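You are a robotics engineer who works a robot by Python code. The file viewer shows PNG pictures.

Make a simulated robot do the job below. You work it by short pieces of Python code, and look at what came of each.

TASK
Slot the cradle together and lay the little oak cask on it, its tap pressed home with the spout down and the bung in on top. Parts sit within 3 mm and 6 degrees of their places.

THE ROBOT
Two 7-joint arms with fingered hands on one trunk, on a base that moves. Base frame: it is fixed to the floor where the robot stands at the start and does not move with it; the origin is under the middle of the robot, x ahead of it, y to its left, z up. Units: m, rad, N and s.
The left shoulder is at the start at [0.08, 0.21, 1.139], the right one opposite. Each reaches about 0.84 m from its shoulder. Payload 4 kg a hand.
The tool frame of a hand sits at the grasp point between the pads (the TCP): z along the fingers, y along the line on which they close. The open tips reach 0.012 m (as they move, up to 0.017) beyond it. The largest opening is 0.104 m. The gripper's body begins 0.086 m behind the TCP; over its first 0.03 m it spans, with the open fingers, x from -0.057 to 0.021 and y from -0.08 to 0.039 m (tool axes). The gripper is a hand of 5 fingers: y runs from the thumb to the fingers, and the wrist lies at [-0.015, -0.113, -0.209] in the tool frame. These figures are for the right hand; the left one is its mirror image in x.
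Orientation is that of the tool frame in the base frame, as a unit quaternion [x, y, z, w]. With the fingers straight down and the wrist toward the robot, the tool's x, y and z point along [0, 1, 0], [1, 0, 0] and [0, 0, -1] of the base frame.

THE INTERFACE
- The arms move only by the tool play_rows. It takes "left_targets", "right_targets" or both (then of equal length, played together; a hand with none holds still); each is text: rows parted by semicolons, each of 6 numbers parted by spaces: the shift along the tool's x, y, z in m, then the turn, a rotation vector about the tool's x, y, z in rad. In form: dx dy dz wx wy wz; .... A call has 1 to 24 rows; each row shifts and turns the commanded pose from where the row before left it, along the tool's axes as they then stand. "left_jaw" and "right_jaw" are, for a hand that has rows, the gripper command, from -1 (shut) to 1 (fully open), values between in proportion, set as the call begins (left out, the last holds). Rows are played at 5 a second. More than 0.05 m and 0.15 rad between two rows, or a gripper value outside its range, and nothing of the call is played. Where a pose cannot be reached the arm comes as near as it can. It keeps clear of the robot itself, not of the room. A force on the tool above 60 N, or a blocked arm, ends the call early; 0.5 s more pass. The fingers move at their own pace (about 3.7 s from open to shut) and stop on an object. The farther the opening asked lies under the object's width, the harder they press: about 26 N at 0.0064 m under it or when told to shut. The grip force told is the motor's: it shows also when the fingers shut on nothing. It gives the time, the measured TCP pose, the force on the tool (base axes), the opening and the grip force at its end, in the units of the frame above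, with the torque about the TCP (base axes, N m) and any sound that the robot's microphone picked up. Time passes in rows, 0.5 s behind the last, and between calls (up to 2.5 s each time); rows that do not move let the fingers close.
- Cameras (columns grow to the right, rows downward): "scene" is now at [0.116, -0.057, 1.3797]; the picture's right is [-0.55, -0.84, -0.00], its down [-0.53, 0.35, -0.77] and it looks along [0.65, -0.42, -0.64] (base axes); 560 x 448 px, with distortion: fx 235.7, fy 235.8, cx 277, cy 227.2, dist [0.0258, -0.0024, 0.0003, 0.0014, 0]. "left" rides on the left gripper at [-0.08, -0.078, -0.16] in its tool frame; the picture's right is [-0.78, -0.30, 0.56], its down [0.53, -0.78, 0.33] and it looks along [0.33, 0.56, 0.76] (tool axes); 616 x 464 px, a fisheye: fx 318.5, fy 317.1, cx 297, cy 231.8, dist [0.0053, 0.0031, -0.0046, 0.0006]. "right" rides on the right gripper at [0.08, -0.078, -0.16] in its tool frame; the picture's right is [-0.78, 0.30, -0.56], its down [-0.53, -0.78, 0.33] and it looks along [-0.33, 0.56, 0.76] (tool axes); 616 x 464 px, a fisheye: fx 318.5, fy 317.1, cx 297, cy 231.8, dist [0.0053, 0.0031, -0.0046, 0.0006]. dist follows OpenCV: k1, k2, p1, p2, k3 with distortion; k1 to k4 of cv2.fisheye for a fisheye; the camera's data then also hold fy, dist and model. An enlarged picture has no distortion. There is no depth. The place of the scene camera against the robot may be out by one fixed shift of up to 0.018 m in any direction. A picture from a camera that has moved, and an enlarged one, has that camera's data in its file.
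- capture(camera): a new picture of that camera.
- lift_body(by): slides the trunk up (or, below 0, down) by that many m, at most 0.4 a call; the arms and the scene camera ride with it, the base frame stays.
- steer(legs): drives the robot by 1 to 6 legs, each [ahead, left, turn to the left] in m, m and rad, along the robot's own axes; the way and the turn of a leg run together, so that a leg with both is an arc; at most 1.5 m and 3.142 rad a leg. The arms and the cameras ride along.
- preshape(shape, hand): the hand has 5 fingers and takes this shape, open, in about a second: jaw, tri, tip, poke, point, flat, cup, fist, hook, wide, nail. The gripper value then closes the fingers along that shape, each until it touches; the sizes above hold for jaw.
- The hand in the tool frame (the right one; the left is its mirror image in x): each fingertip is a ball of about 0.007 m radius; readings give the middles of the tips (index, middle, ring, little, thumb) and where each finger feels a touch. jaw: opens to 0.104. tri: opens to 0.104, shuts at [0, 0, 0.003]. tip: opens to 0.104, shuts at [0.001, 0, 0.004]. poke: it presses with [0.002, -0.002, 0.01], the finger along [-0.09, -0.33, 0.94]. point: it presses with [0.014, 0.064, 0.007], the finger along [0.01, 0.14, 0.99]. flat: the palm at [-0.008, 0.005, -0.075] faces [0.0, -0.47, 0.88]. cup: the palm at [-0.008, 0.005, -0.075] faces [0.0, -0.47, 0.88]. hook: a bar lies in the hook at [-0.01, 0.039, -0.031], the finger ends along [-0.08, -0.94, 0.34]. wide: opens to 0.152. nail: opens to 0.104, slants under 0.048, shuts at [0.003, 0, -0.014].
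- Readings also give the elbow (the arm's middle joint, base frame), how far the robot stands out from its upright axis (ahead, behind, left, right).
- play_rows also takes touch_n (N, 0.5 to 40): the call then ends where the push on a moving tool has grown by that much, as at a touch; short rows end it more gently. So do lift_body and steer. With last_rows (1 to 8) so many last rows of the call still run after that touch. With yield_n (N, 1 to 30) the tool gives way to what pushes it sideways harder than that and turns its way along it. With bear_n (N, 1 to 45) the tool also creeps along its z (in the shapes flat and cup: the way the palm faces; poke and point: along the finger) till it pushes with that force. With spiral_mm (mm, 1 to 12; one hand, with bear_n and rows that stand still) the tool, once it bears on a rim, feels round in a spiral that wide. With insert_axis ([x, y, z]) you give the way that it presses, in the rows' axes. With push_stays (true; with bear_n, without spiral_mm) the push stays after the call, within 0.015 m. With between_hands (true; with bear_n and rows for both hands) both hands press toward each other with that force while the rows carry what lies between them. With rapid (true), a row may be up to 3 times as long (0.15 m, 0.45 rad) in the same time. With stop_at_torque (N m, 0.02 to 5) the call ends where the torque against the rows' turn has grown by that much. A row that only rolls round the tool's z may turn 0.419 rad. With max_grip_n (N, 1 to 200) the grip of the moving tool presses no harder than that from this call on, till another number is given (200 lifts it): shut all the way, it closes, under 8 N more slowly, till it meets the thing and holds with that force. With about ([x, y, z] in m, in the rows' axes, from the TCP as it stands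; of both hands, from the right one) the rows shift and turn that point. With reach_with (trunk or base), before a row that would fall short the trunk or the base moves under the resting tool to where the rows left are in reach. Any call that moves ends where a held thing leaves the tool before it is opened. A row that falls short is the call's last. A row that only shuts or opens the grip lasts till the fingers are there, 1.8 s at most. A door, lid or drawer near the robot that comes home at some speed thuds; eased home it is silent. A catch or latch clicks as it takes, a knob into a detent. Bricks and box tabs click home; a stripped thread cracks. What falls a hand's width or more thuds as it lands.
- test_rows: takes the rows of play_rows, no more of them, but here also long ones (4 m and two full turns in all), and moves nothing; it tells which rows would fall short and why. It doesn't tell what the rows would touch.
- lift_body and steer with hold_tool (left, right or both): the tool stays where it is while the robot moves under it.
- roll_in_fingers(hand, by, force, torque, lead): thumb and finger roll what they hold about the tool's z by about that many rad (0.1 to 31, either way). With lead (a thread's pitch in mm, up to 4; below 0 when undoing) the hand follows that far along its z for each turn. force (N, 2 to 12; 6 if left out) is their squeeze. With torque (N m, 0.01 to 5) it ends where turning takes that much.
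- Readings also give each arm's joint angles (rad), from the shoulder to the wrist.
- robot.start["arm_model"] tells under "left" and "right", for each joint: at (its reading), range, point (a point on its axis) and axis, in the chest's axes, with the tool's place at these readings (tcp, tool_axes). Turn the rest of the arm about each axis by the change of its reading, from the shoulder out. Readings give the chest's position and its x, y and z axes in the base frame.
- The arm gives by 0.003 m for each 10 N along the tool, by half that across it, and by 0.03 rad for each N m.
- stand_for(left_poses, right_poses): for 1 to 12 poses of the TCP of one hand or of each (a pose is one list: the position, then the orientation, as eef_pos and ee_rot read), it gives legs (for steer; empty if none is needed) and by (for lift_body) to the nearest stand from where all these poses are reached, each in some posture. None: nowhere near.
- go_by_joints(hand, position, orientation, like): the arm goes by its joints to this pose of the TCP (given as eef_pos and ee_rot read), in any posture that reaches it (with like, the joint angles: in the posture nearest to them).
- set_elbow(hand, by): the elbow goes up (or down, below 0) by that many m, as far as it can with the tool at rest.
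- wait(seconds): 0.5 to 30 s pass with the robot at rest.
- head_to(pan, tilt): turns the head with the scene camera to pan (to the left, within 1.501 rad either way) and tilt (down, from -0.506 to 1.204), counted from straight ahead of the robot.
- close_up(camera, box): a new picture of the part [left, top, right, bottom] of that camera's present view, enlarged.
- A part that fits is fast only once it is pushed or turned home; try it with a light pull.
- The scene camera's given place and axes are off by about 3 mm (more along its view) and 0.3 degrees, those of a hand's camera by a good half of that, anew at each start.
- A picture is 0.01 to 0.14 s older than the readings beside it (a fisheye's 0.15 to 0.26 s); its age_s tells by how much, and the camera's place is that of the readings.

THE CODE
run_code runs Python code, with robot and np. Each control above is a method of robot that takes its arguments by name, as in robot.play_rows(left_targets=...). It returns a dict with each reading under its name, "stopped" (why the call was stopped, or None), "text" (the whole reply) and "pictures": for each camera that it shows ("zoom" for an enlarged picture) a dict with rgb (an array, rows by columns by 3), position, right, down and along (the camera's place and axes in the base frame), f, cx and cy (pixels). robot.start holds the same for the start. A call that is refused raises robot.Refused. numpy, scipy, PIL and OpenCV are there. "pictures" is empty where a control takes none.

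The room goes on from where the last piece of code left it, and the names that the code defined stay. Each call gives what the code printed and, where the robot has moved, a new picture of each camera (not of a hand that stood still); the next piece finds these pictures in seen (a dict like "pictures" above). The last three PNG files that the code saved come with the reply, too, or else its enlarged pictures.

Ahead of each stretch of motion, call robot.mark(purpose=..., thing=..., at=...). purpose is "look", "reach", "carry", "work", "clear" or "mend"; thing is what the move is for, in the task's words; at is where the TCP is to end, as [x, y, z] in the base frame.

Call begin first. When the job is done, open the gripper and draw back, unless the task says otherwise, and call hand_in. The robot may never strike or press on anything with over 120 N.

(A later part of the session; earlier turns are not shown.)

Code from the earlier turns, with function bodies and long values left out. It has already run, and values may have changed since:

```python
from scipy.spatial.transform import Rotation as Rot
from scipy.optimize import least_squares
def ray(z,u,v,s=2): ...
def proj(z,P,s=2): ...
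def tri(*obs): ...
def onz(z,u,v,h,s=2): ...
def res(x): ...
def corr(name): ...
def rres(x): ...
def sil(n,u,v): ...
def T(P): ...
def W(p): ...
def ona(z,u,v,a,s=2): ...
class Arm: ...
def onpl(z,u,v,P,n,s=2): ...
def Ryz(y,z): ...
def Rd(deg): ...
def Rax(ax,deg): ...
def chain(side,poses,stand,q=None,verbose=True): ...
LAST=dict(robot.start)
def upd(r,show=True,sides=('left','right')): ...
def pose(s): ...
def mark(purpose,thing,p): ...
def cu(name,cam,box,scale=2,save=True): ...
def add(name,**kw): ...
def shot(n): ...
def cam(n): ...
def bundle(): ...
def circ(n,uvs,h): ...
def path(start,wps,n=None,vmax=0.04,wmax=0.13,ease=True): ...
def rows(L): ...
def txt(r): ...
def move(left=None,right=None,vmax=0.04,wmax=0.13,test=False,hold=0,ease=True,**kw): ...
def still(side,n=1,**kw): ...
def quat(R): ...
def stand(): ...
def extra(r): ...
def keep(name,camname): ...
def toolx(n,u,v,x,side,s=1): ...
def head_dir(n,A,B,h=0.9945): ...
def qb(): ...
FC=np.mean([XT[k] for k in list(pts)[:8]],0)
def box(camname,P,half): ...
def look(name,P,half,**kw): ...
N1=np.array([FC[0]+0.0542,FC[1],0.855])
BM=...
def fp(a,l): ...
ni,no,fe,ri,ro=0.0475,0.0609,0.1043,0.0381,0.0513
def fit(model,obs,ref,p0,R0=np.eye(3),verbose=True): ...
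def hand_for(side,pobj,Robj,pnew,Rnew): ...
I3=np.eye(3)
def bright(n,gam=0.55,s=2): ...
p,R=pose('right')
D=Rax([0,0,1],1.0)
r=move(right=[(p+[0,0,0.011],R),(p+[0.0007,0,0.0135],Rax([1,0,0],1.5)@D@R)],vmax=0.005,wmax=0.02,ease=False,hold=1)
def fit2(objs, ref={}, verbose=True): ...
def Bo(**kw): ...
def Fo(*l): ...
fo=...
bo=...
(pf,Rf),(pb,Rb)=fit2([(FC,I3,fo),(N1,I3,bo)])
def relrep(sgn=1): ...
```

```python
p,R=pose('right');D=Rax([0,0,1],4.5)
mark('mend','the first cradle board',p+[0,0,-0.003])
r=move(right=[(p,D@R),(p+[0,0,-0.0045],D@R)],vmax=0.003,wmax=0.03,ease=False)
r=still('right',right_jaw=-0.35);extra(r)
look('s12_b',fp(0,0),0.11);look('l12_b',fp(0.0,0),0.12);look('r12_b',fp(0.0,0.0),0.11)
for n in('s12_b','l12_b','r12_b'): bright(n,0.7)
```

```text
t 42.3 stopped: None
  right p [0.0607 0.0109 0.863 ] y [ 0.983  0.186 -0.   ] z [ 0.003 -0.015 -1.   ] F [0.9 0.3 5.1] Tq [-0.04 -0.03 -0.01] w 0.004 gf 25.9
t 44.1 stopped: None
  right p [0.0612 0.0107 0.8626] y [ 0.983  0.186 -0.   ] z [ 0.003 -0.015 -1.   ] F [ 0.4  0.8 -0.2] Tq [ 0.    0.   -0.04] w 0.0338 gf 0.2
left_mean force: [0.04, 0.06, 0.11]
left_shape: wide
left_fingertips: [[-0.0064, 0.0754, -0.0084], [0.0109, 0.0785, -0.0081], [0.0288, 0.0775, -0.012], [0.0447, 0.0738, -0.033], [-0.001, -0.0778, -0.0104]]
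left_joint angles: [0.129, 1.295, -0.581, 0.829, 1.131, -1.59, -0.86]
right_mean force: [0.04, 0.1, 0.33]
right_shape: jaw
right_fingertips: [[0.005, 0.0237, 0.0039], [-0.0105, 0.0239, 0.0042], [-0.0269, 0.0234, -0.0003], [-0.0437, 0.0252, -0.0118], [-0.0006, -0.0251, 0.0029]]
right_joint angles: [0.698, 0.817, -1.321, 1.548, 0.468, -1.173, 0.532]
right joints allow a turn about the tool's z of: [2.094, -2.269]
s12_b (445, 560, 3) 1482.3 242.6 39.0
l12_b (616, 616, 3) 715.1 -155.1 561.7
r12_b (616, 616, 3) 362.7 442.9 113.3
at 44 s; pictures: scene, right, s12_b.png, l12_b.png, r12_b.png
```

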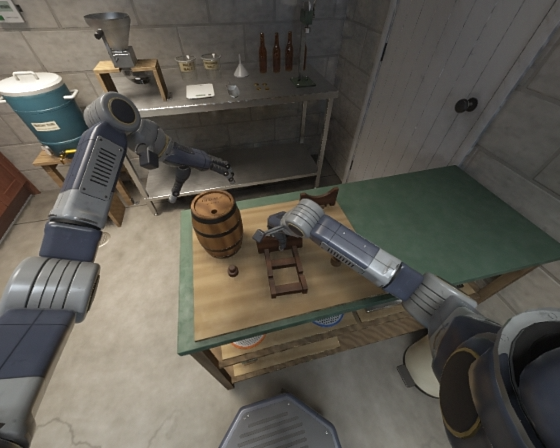

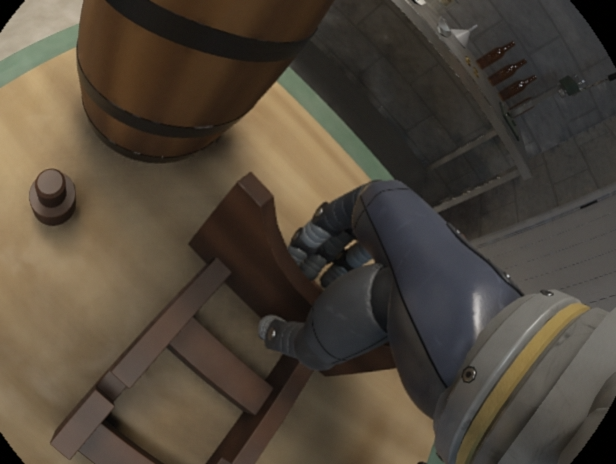

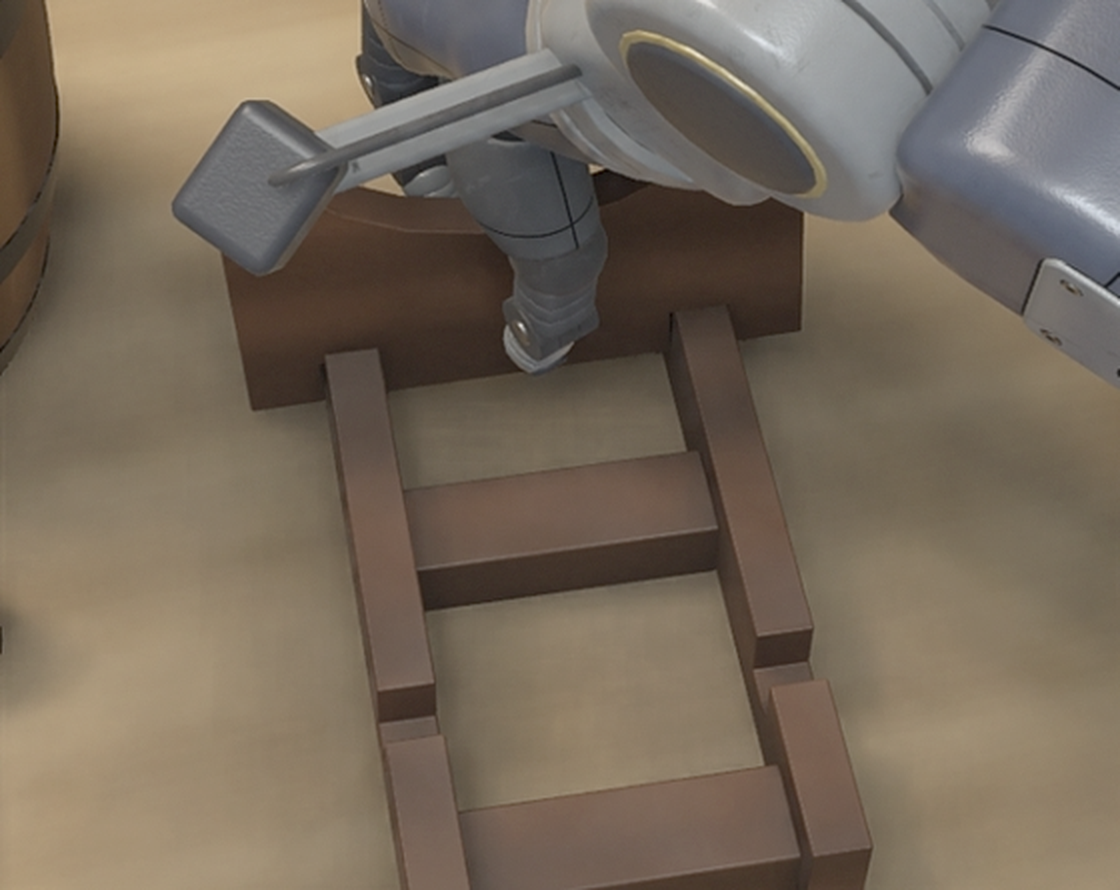

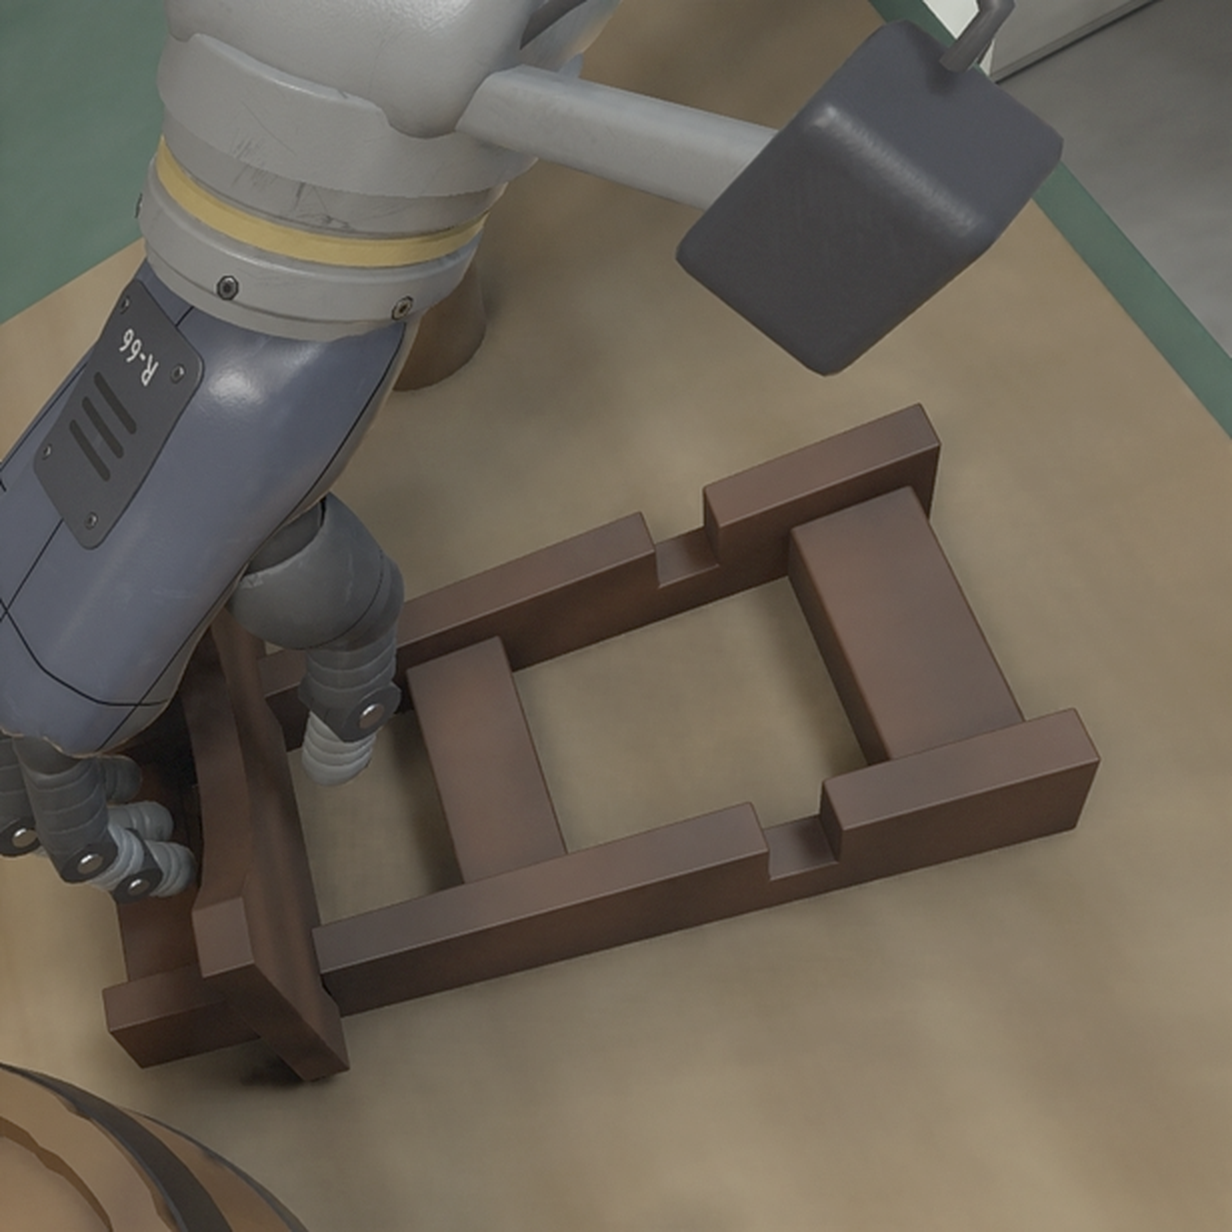

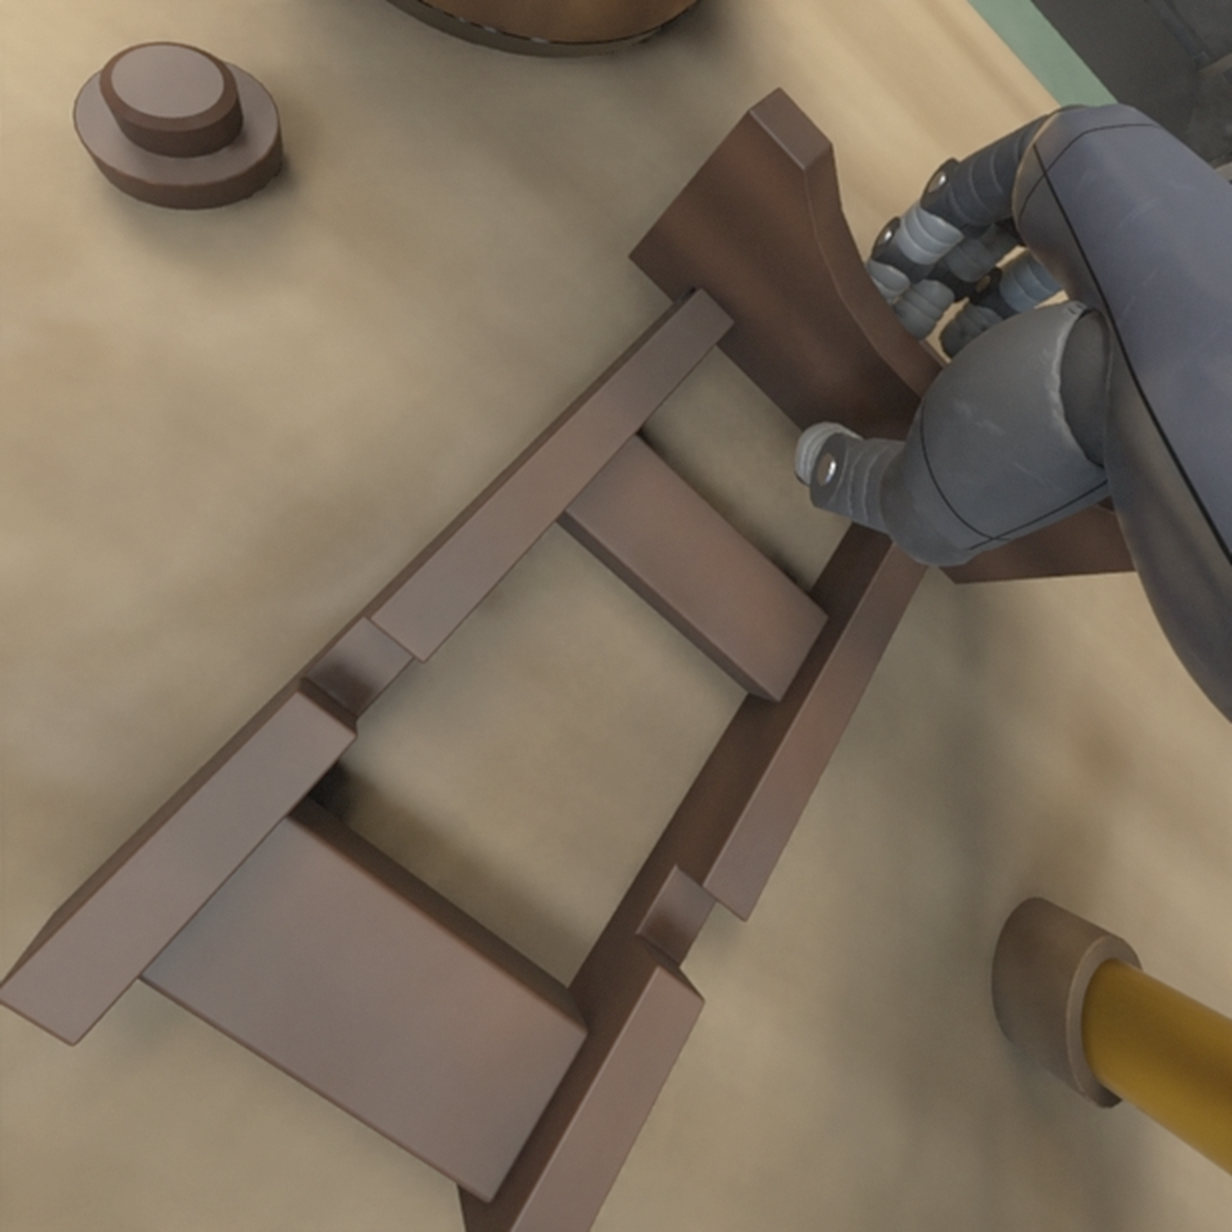

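```python
fo={'s12_b':Fo((ni,ro,326,355),(ni,ri,378,349),(-ni,ro,378,691),(-ni,ri,434,684),(-ni,-ri,755,637),(-ni,-ro,811,629),(-no,ro,385,743),(-no,ri,442,735),(-no,-ri,770,688),(-no,-ro,828,680),(-fe,-ri,813,855),(-fe,-ro,872,846)),
'l12_b':Fo((fe,ri,102,991),(fe,ro,108,1030),(ni,ri,312,929),(ni,ro,321,971),(-ni,ri,750,801),(-ni,ro,768,850),(-no,ri,821,780),(-no,ro,841,829),(-fe,ri,1075,707),(-fe,ro,1101,758),(-fe,-ri,941,443),(-fe,-ro,920,403),(-no,-ro,703,487),(-no,-ri,718,526),(-ni,-ro,640,512),(-ni,-ri,654,549)),
'r12_b':Fo((ni,ro,701,288),(ni,ri,735,322),(-ni,ro,370,619),(-ni,ri,423,662),(-no,ro,298,693),(-no,ri,356,735),(-fe,ri,73,1046),(-ni,-ri,702,888),(-ni,-ro,745,922),(-no,-ri,658,966),(-no,-ro,704,1000))}
bo={'s12_b':Bo(FBL=(252,411),FBR=(801,329)),'l12_b':Bo(FTL=(252,964),BTL=(201,977),FHL=(242,897),BHL=(192,910),FBL=(351,1069),BBL=(306,1082)),
'r12_b':Bo(FBL=(628,257),FTL=(749,112),BTL=(779,87),FHL=(804,171),BHL=(832,144),FBR=(956,584))}
(pf,Rf),(pb,Rb)=fit2([(FC,I3,fo),(N1,I3,bo)]);relrep()
look('l12_c',pf+Rf@[0.05,-0.045,-0.003],0.025);look('s12_c',pf+Rf@[0.05,-0.045,-0.003],0.03);look('l12_d',pf+Rf@[0.05,0.05,-0.005],0.025)
for n in('s12_c','l12_c','l12_d'): bright(n,0.55)
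```

```text
obj 0 [0.0057 0.0071 0.8427] [-0.19 -0.72 -4.63]
obj 1 [0.0584 0.0026 0.8259] [-2.85  3.74 -5.95]
rms 0.61 max 1.7 {'l12': array([ 0.1, -0. , -0.9,  0.2, -1.9, -1. ]), 'r12': array([-1. , -0.1,  1. ,  0.2,  1.8,  0.8]), 's12': array([ 0.9,  0.1, -0.2,  0.3, -1.7,  1. ])}
rel [-0.0016 -0.0003 -0.0175] [-2.8527  4.3552 -1.3014]
[ 0.0005  0.0004 -0.0053]
[-0.0014  0.0005 -0.0008]
l12_c (616, 616, 3) 2297.9 -581.3 1012.1
s12_c (445, 560, 3) 3765.0 40.6 -13.5
l12_d (616, 616, 3) 2297.9 -685.5 548.6
at 44 s; pictures: s12_c.png, l12_c.png, l12_d.png
```

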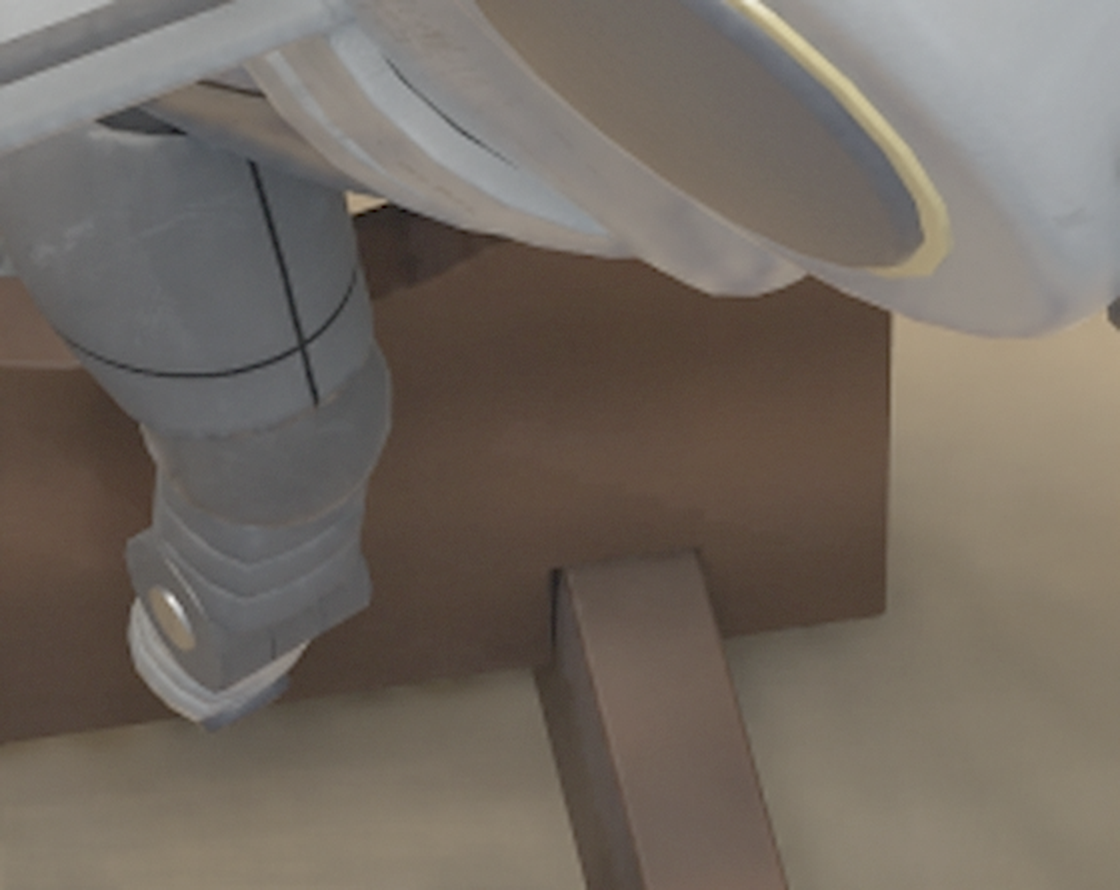

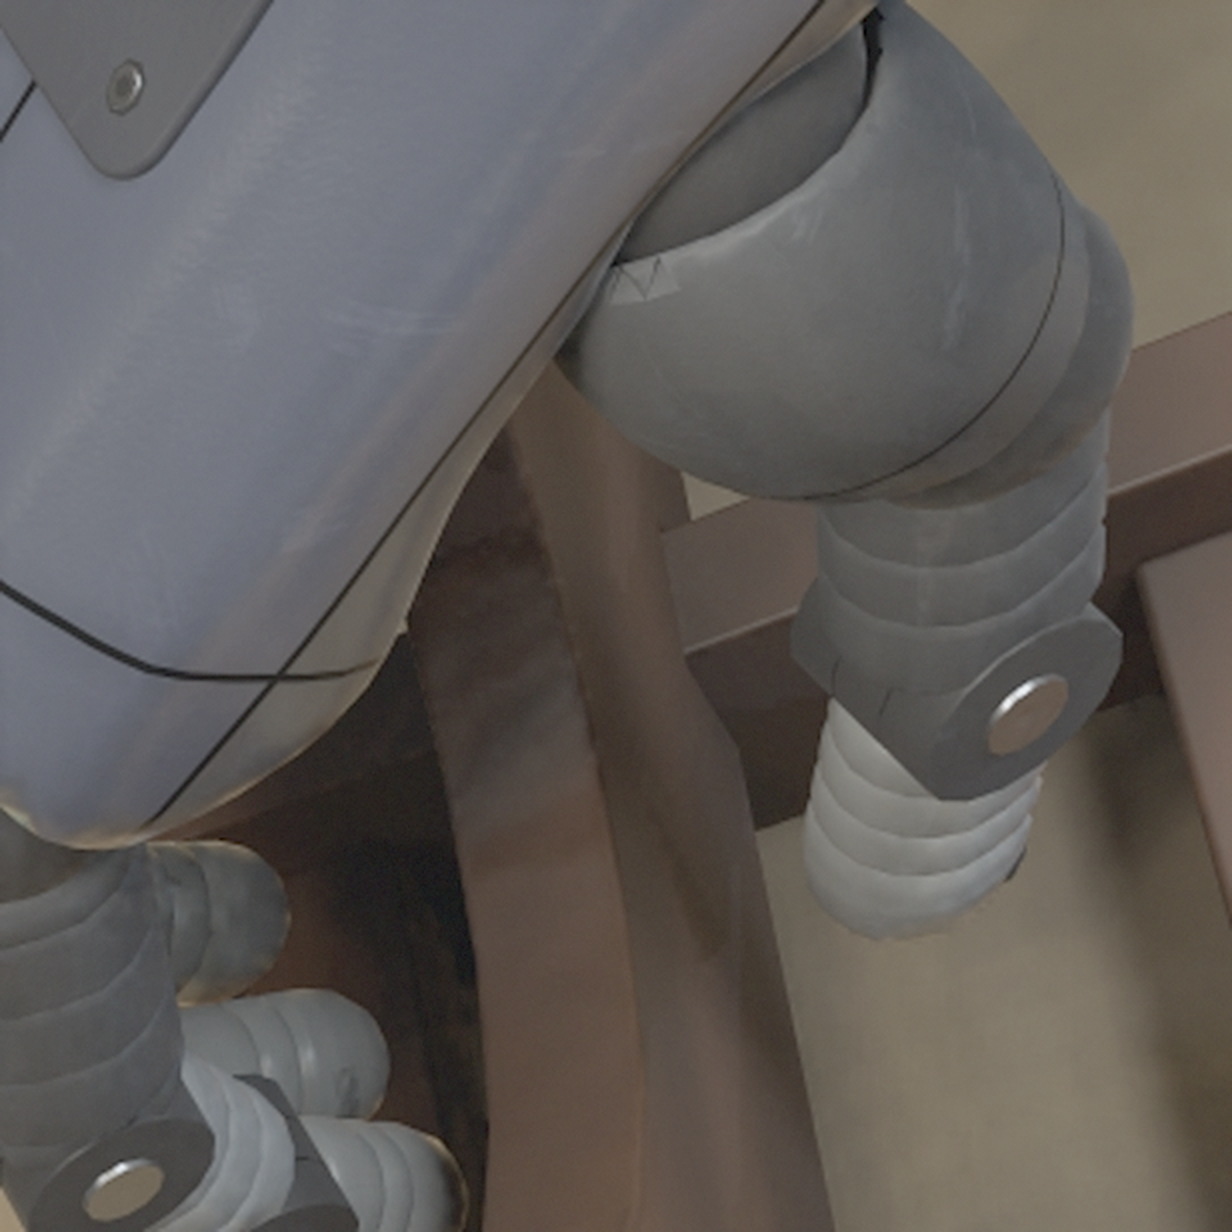

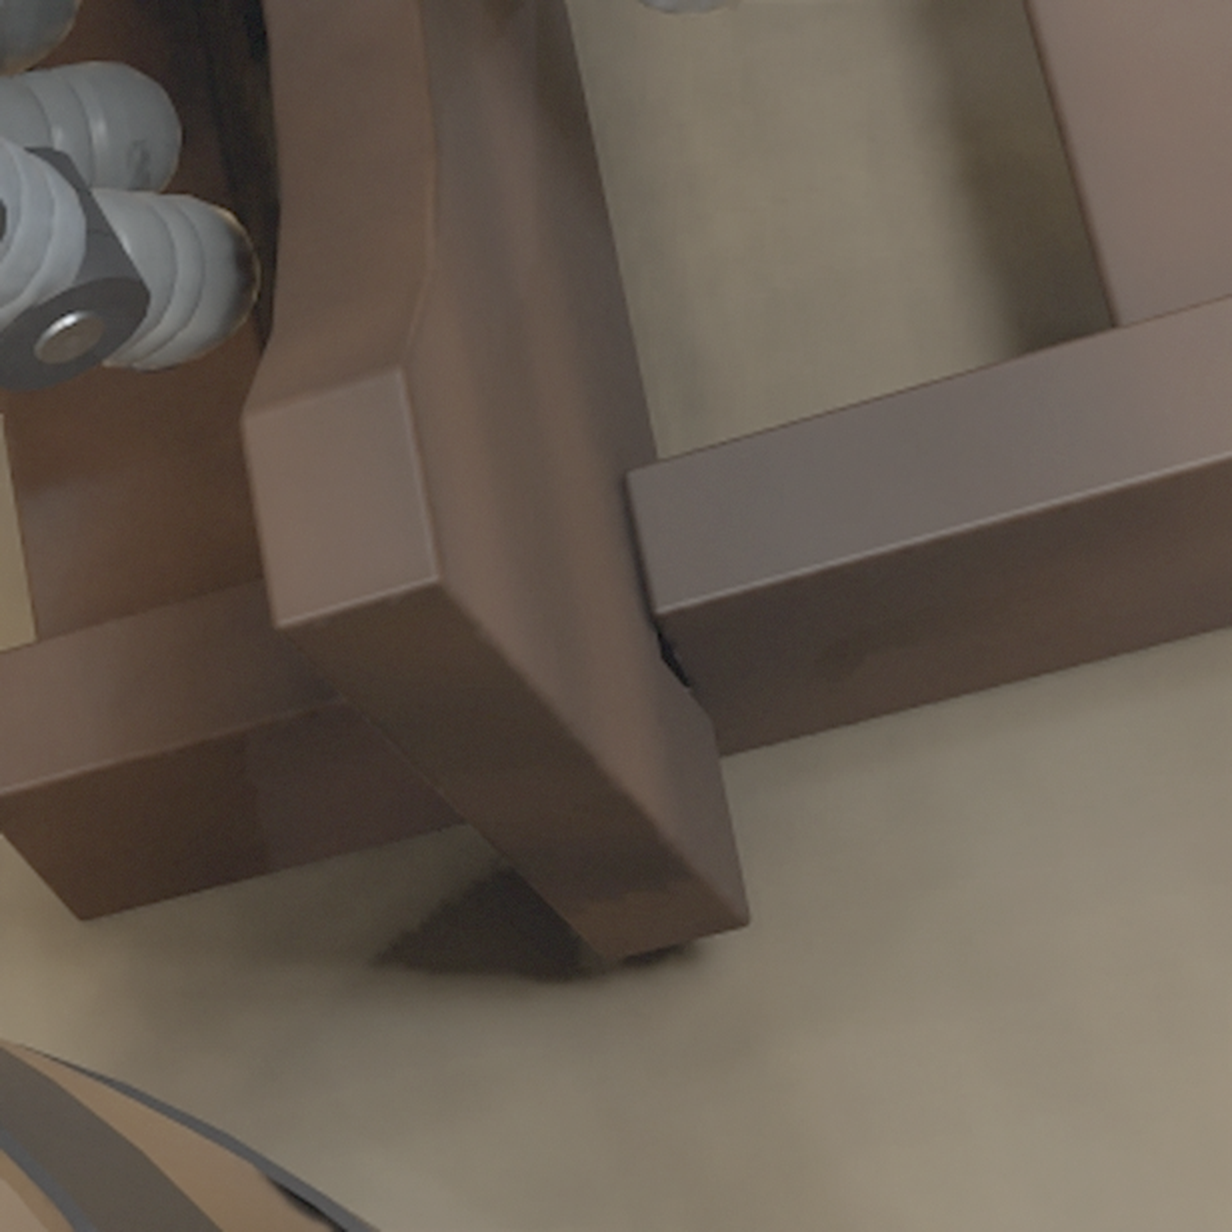

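```python
yawf=-4.63;Rfz=Rax([0,0,1],yawf);pf0=np.array([0.0055,0.007,0.842])
tg=pf0+Rfz@[0.0542+0.001,0.002,0.026]
mark('mend','the first cradle board',tg)
r=upd(robot.preshape(shape='tri',hand='right'),False);print(LAST['right_fingertips'])
r=move(right=[(tg,Rd(yawf))],vmax=0.003,wmax=0.04,right_jaw=-0.5)
r=still('right',right_jaw=-1,max_grip_n=12);extra(r)
look('s13_b',fp(0,0),0.11);look('l13_b',fp(0.0,0),0.12);look('r13_b',fp(0.0,0.0),0.11)
for n in('s13_b','l13_b','r13_b'): bright(n,0.7)
```

```text
[[0.0092, 0.0579, 0.0027], [-0.009, 0.0585, 0.0042], [-0.0249, -0.0072, -0.0525], [-0.0366, -0.0101, -0.0582], [0.0, -0.059, 0.0019]]
t 47.0 stopped: None
  right p [0.0606 0.0041 0.8659] y [ 0.997 -0.083 -0.003] z [-0.003 -0.    -1.   ] F [ 0.7  0.  -0.2] Tq [-0.03 -0.    0.  ] w 0.0259 gf 0.2
t 48.7 stopped: None
  right p [0.0606 0.004  0.8657] y [ 0.997 -0.08  -0.003] z [-0.003 -0.    -1.   ] F [-1.4  0.3 -0.2] Tq [-0.    0.03  0.03] w 0.0066 gf 12.2
left_mean force: [-0.06, -0.07, 0.02]
left_shape: wide
left_fingertips: [[-0.0064, 0.0754, -0.0084], [0.0109, 0.0785, -0.0081], [0.0288, 0.0775, -0.012], [0.0447, 0.0738, -0.033], [-0.001, -0.0778, -0.0104]]
left_joint angles: [0.129, 1.295, -0.581, 0.829, 1.131, -1.588, -0.86]
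right_mean force: [-0.28, 0.26, 0.08]
right_shape: tri
right_fingertips: [[0.0088, 0.0105, 0.0044], [-0.0088, 0.01, 0.0036], [-0.0252, -0.007, -0.0611], [-0.0364, -0.0075, -0.0669], [-0.0007, -0.0125, 0.0032]]
right_touch: [[0.0084, 0.0047, 0.0041], [-0.009, 0.0046, 0.0044], -, -, [-0.001, -0.0073, 0.0033]]
right_joint angles: [0.628, 0.777, -1.269, 1.564, 0.29, -1.319, 0.812]
right joints allow a turn about the tool's z of: [1.745, -2.443]
s13_b (445, 560, 3) 1482.3 242.6 39.0
l13_b (616, 616, 3) 715.1 -155.1 561.7
r13_b (616, 616, 3) 394.0 416.9 103.0
at 49 s; pictures: scene, right, s13_b.png, l13_b.png, r13_b.png
```

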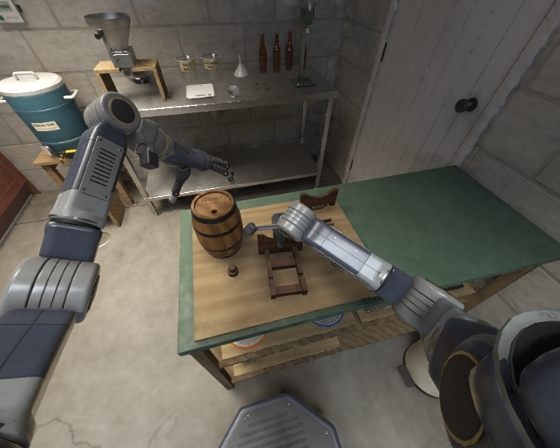

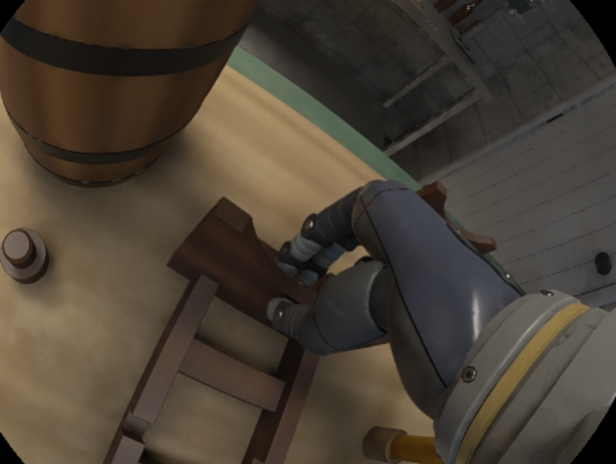

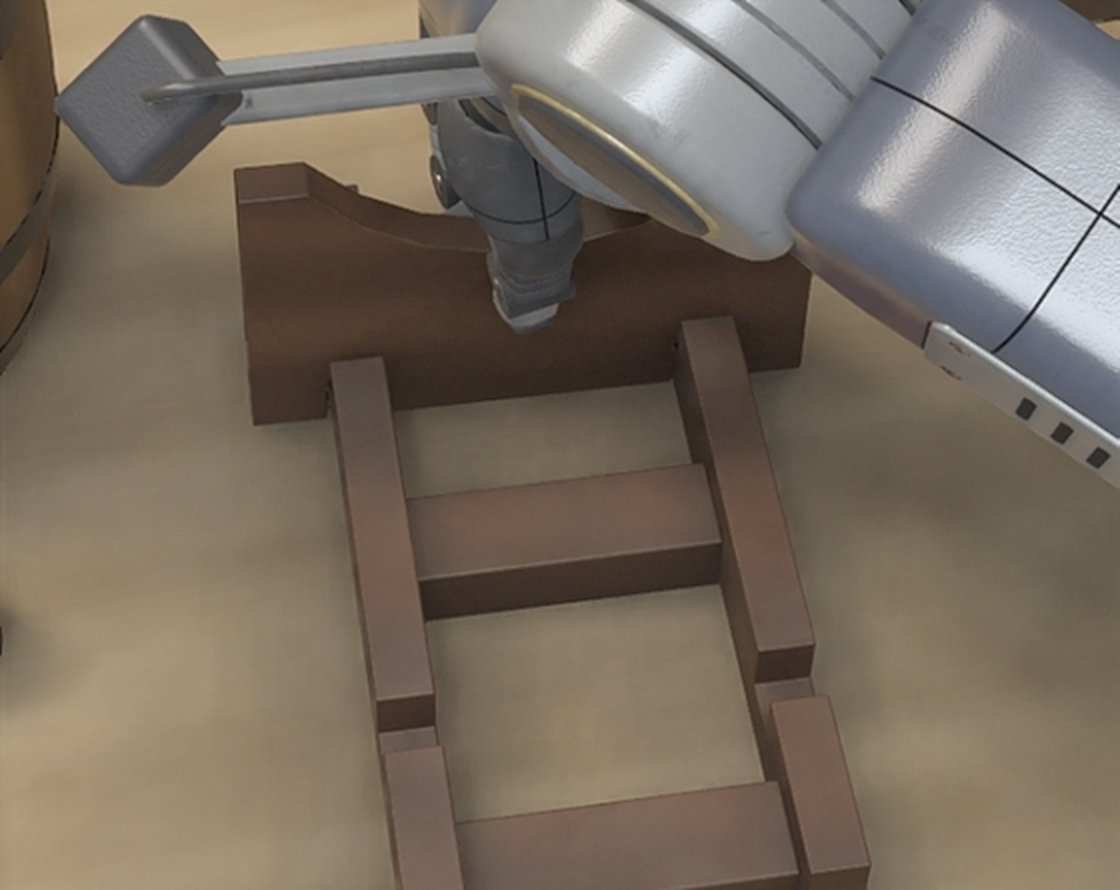

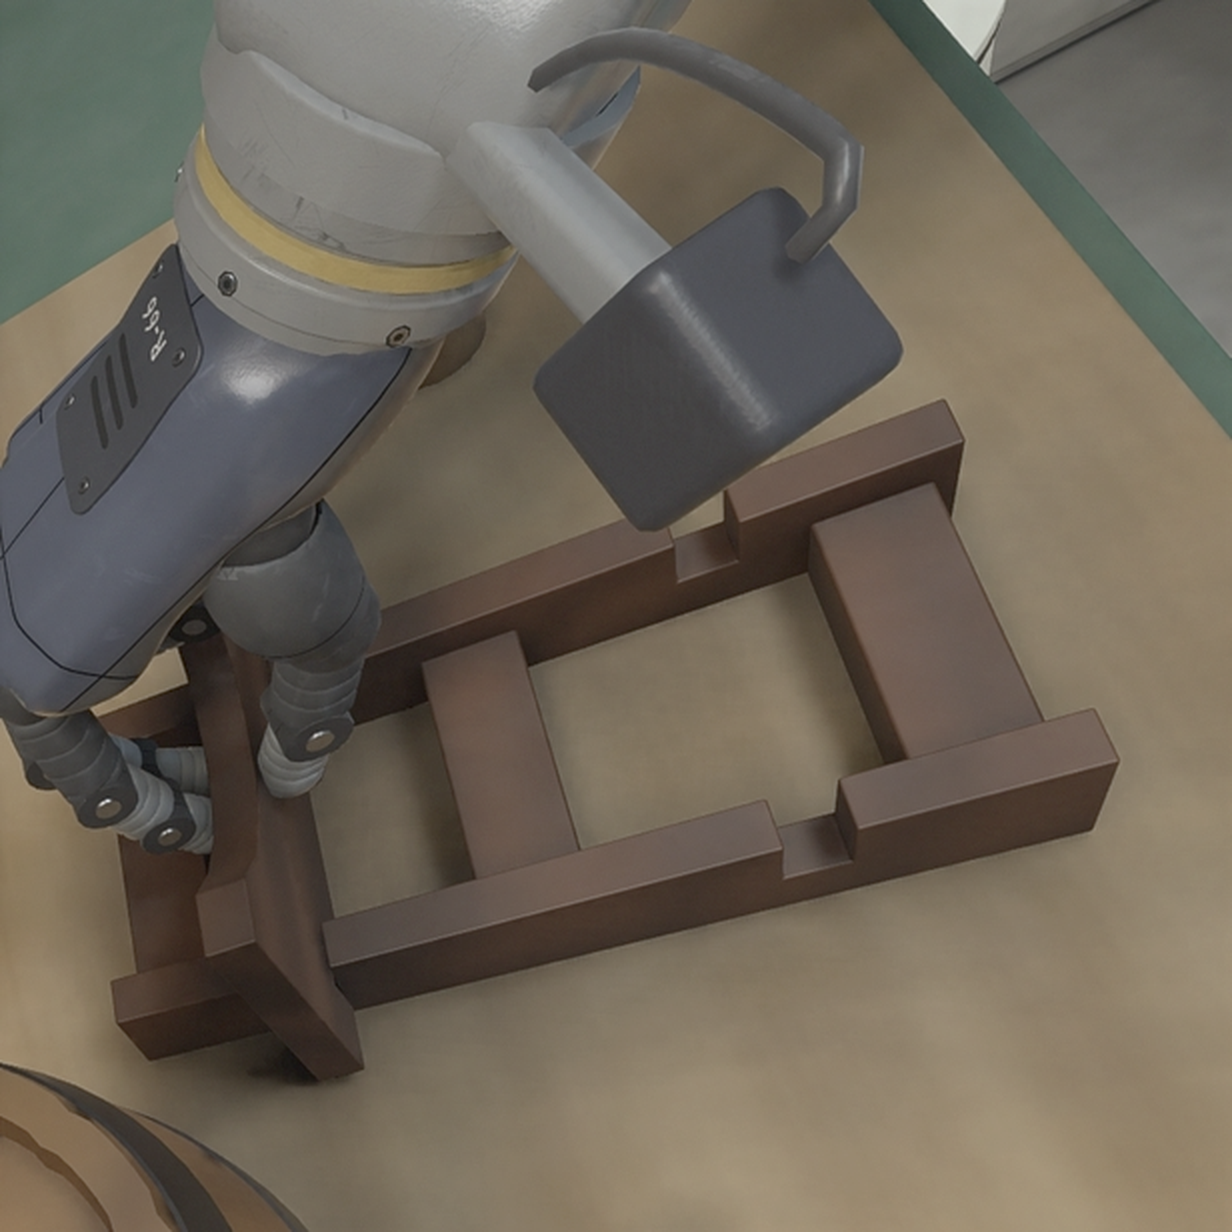

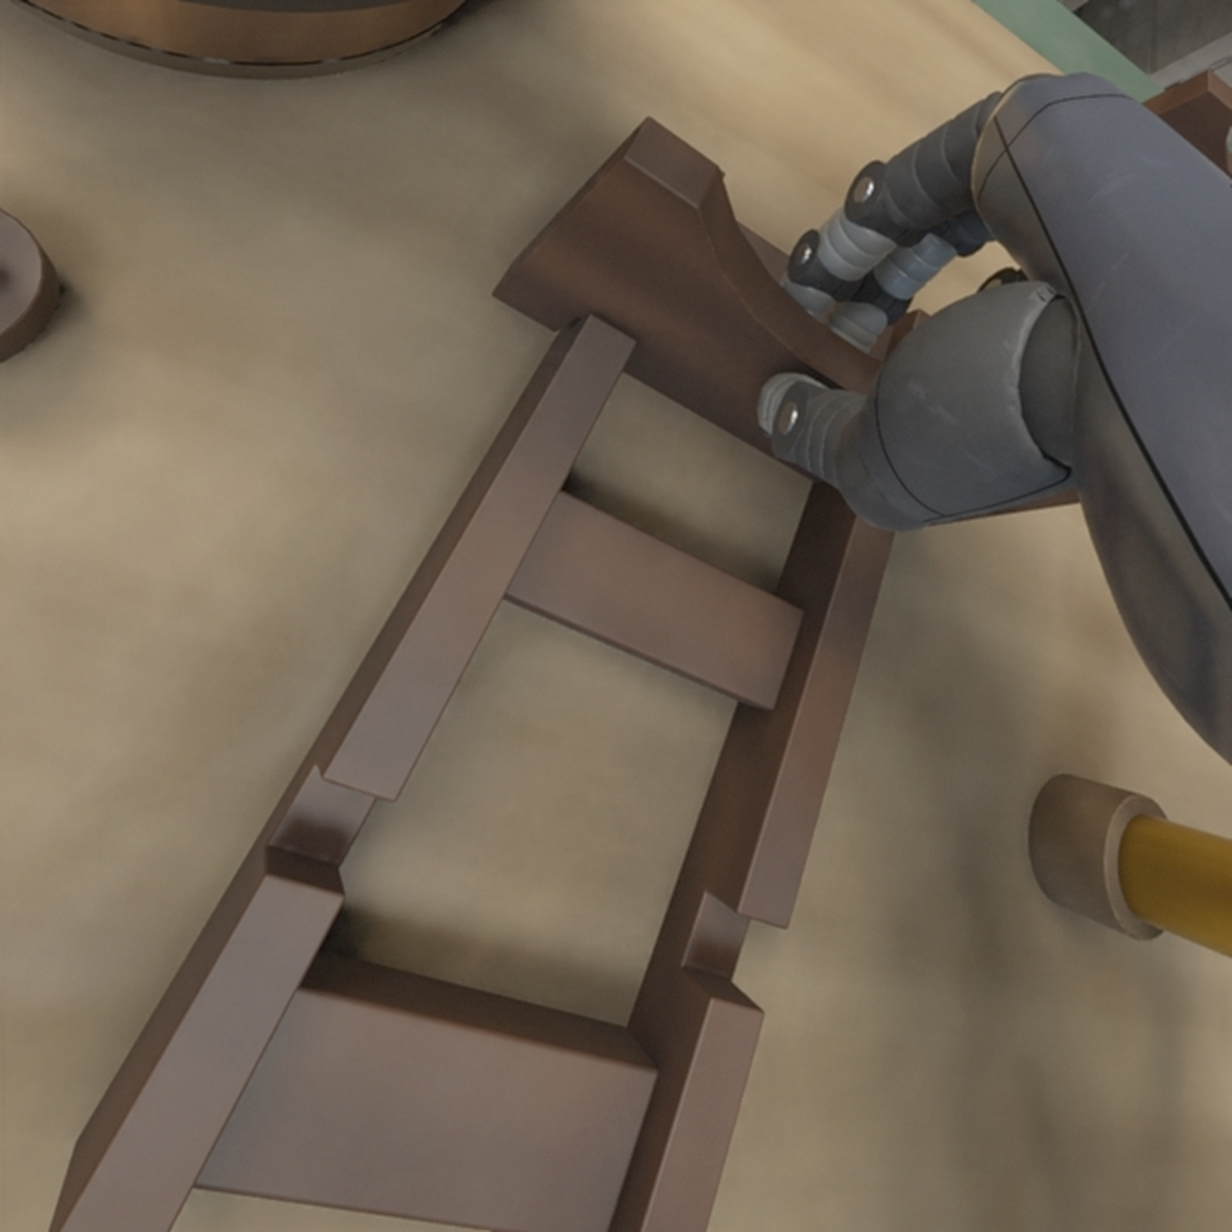

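```python
p,R=pose('right')
mark('work','the first cradle board',p+[0,0,-0.008])
r=move(right=[(p+[0,0,-0.016],R)],vmax=0.002,touch_n=20,right_jaw=-1,max_grip_n=200);extra(r)
look('s14_b',fp(0,0),0.11);look('l14_b',fp(0.0,0),0.12);look('r14_b',fp(0.0,0.0),0.11)
for n in('s14_b','l14_b','r14_b'): bright(n,0.7)
```

```text
t 51.2 stopped: None
  right p [0.0611 0.007  0.8592] y [ 0.997 -0.076  0.007] z [ 0.007  0.002 -1.   ] F [-2.4  2.4 17.2] Tq [0.01 0.13 0.1 ] w 0.0063 gf 25.9
left_shape: wide
left_fingertips: [[-0.0064, 0.0754, -0.0084], [0.0109, 0.0785, -0.0081], [0.0288, 0.0775, -0.012], [0.0447, 0.0738, -0.033], [-0.001, -0.0778, -0.0104]]
left_joint angles: [0.127, 1.297, -0.581, 0.819, 1.131, -1.587, -0.866]
right_shape: tri
right_fingertips: [[0.0065, 0.009, 0.0031], [-0.0141, 0.0074, 0.0031], [-0.0245, -0.004, -0.066], [-0.0369, -0.0058, -0.0695], [-0.002, -0.0117, 0.0032]]
right_touch: [[0.0074, 0.0054, 0.0033], [-0.0138, 0.0037, 0.0032], -, -, [-0.0024, -0.0083, 0.0033]]
right_joint angles: [0.627, 0.761, -1.272, 1.543, 0.274, -1.288, 0.81]
right joints allow a turn about the tool's z of: [1.745, -2.443]
s14_b (445, 560, 3) 1482.3 242.6 39.0
l14_b (616, 616, 3) 722.6 -154.5 566.4
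r14_b (616, 616, 3) 383.1 396.8 111.0
at 51 s; pictures: scene, right, s14_b.png, l14_b.png, r14_b.png
```

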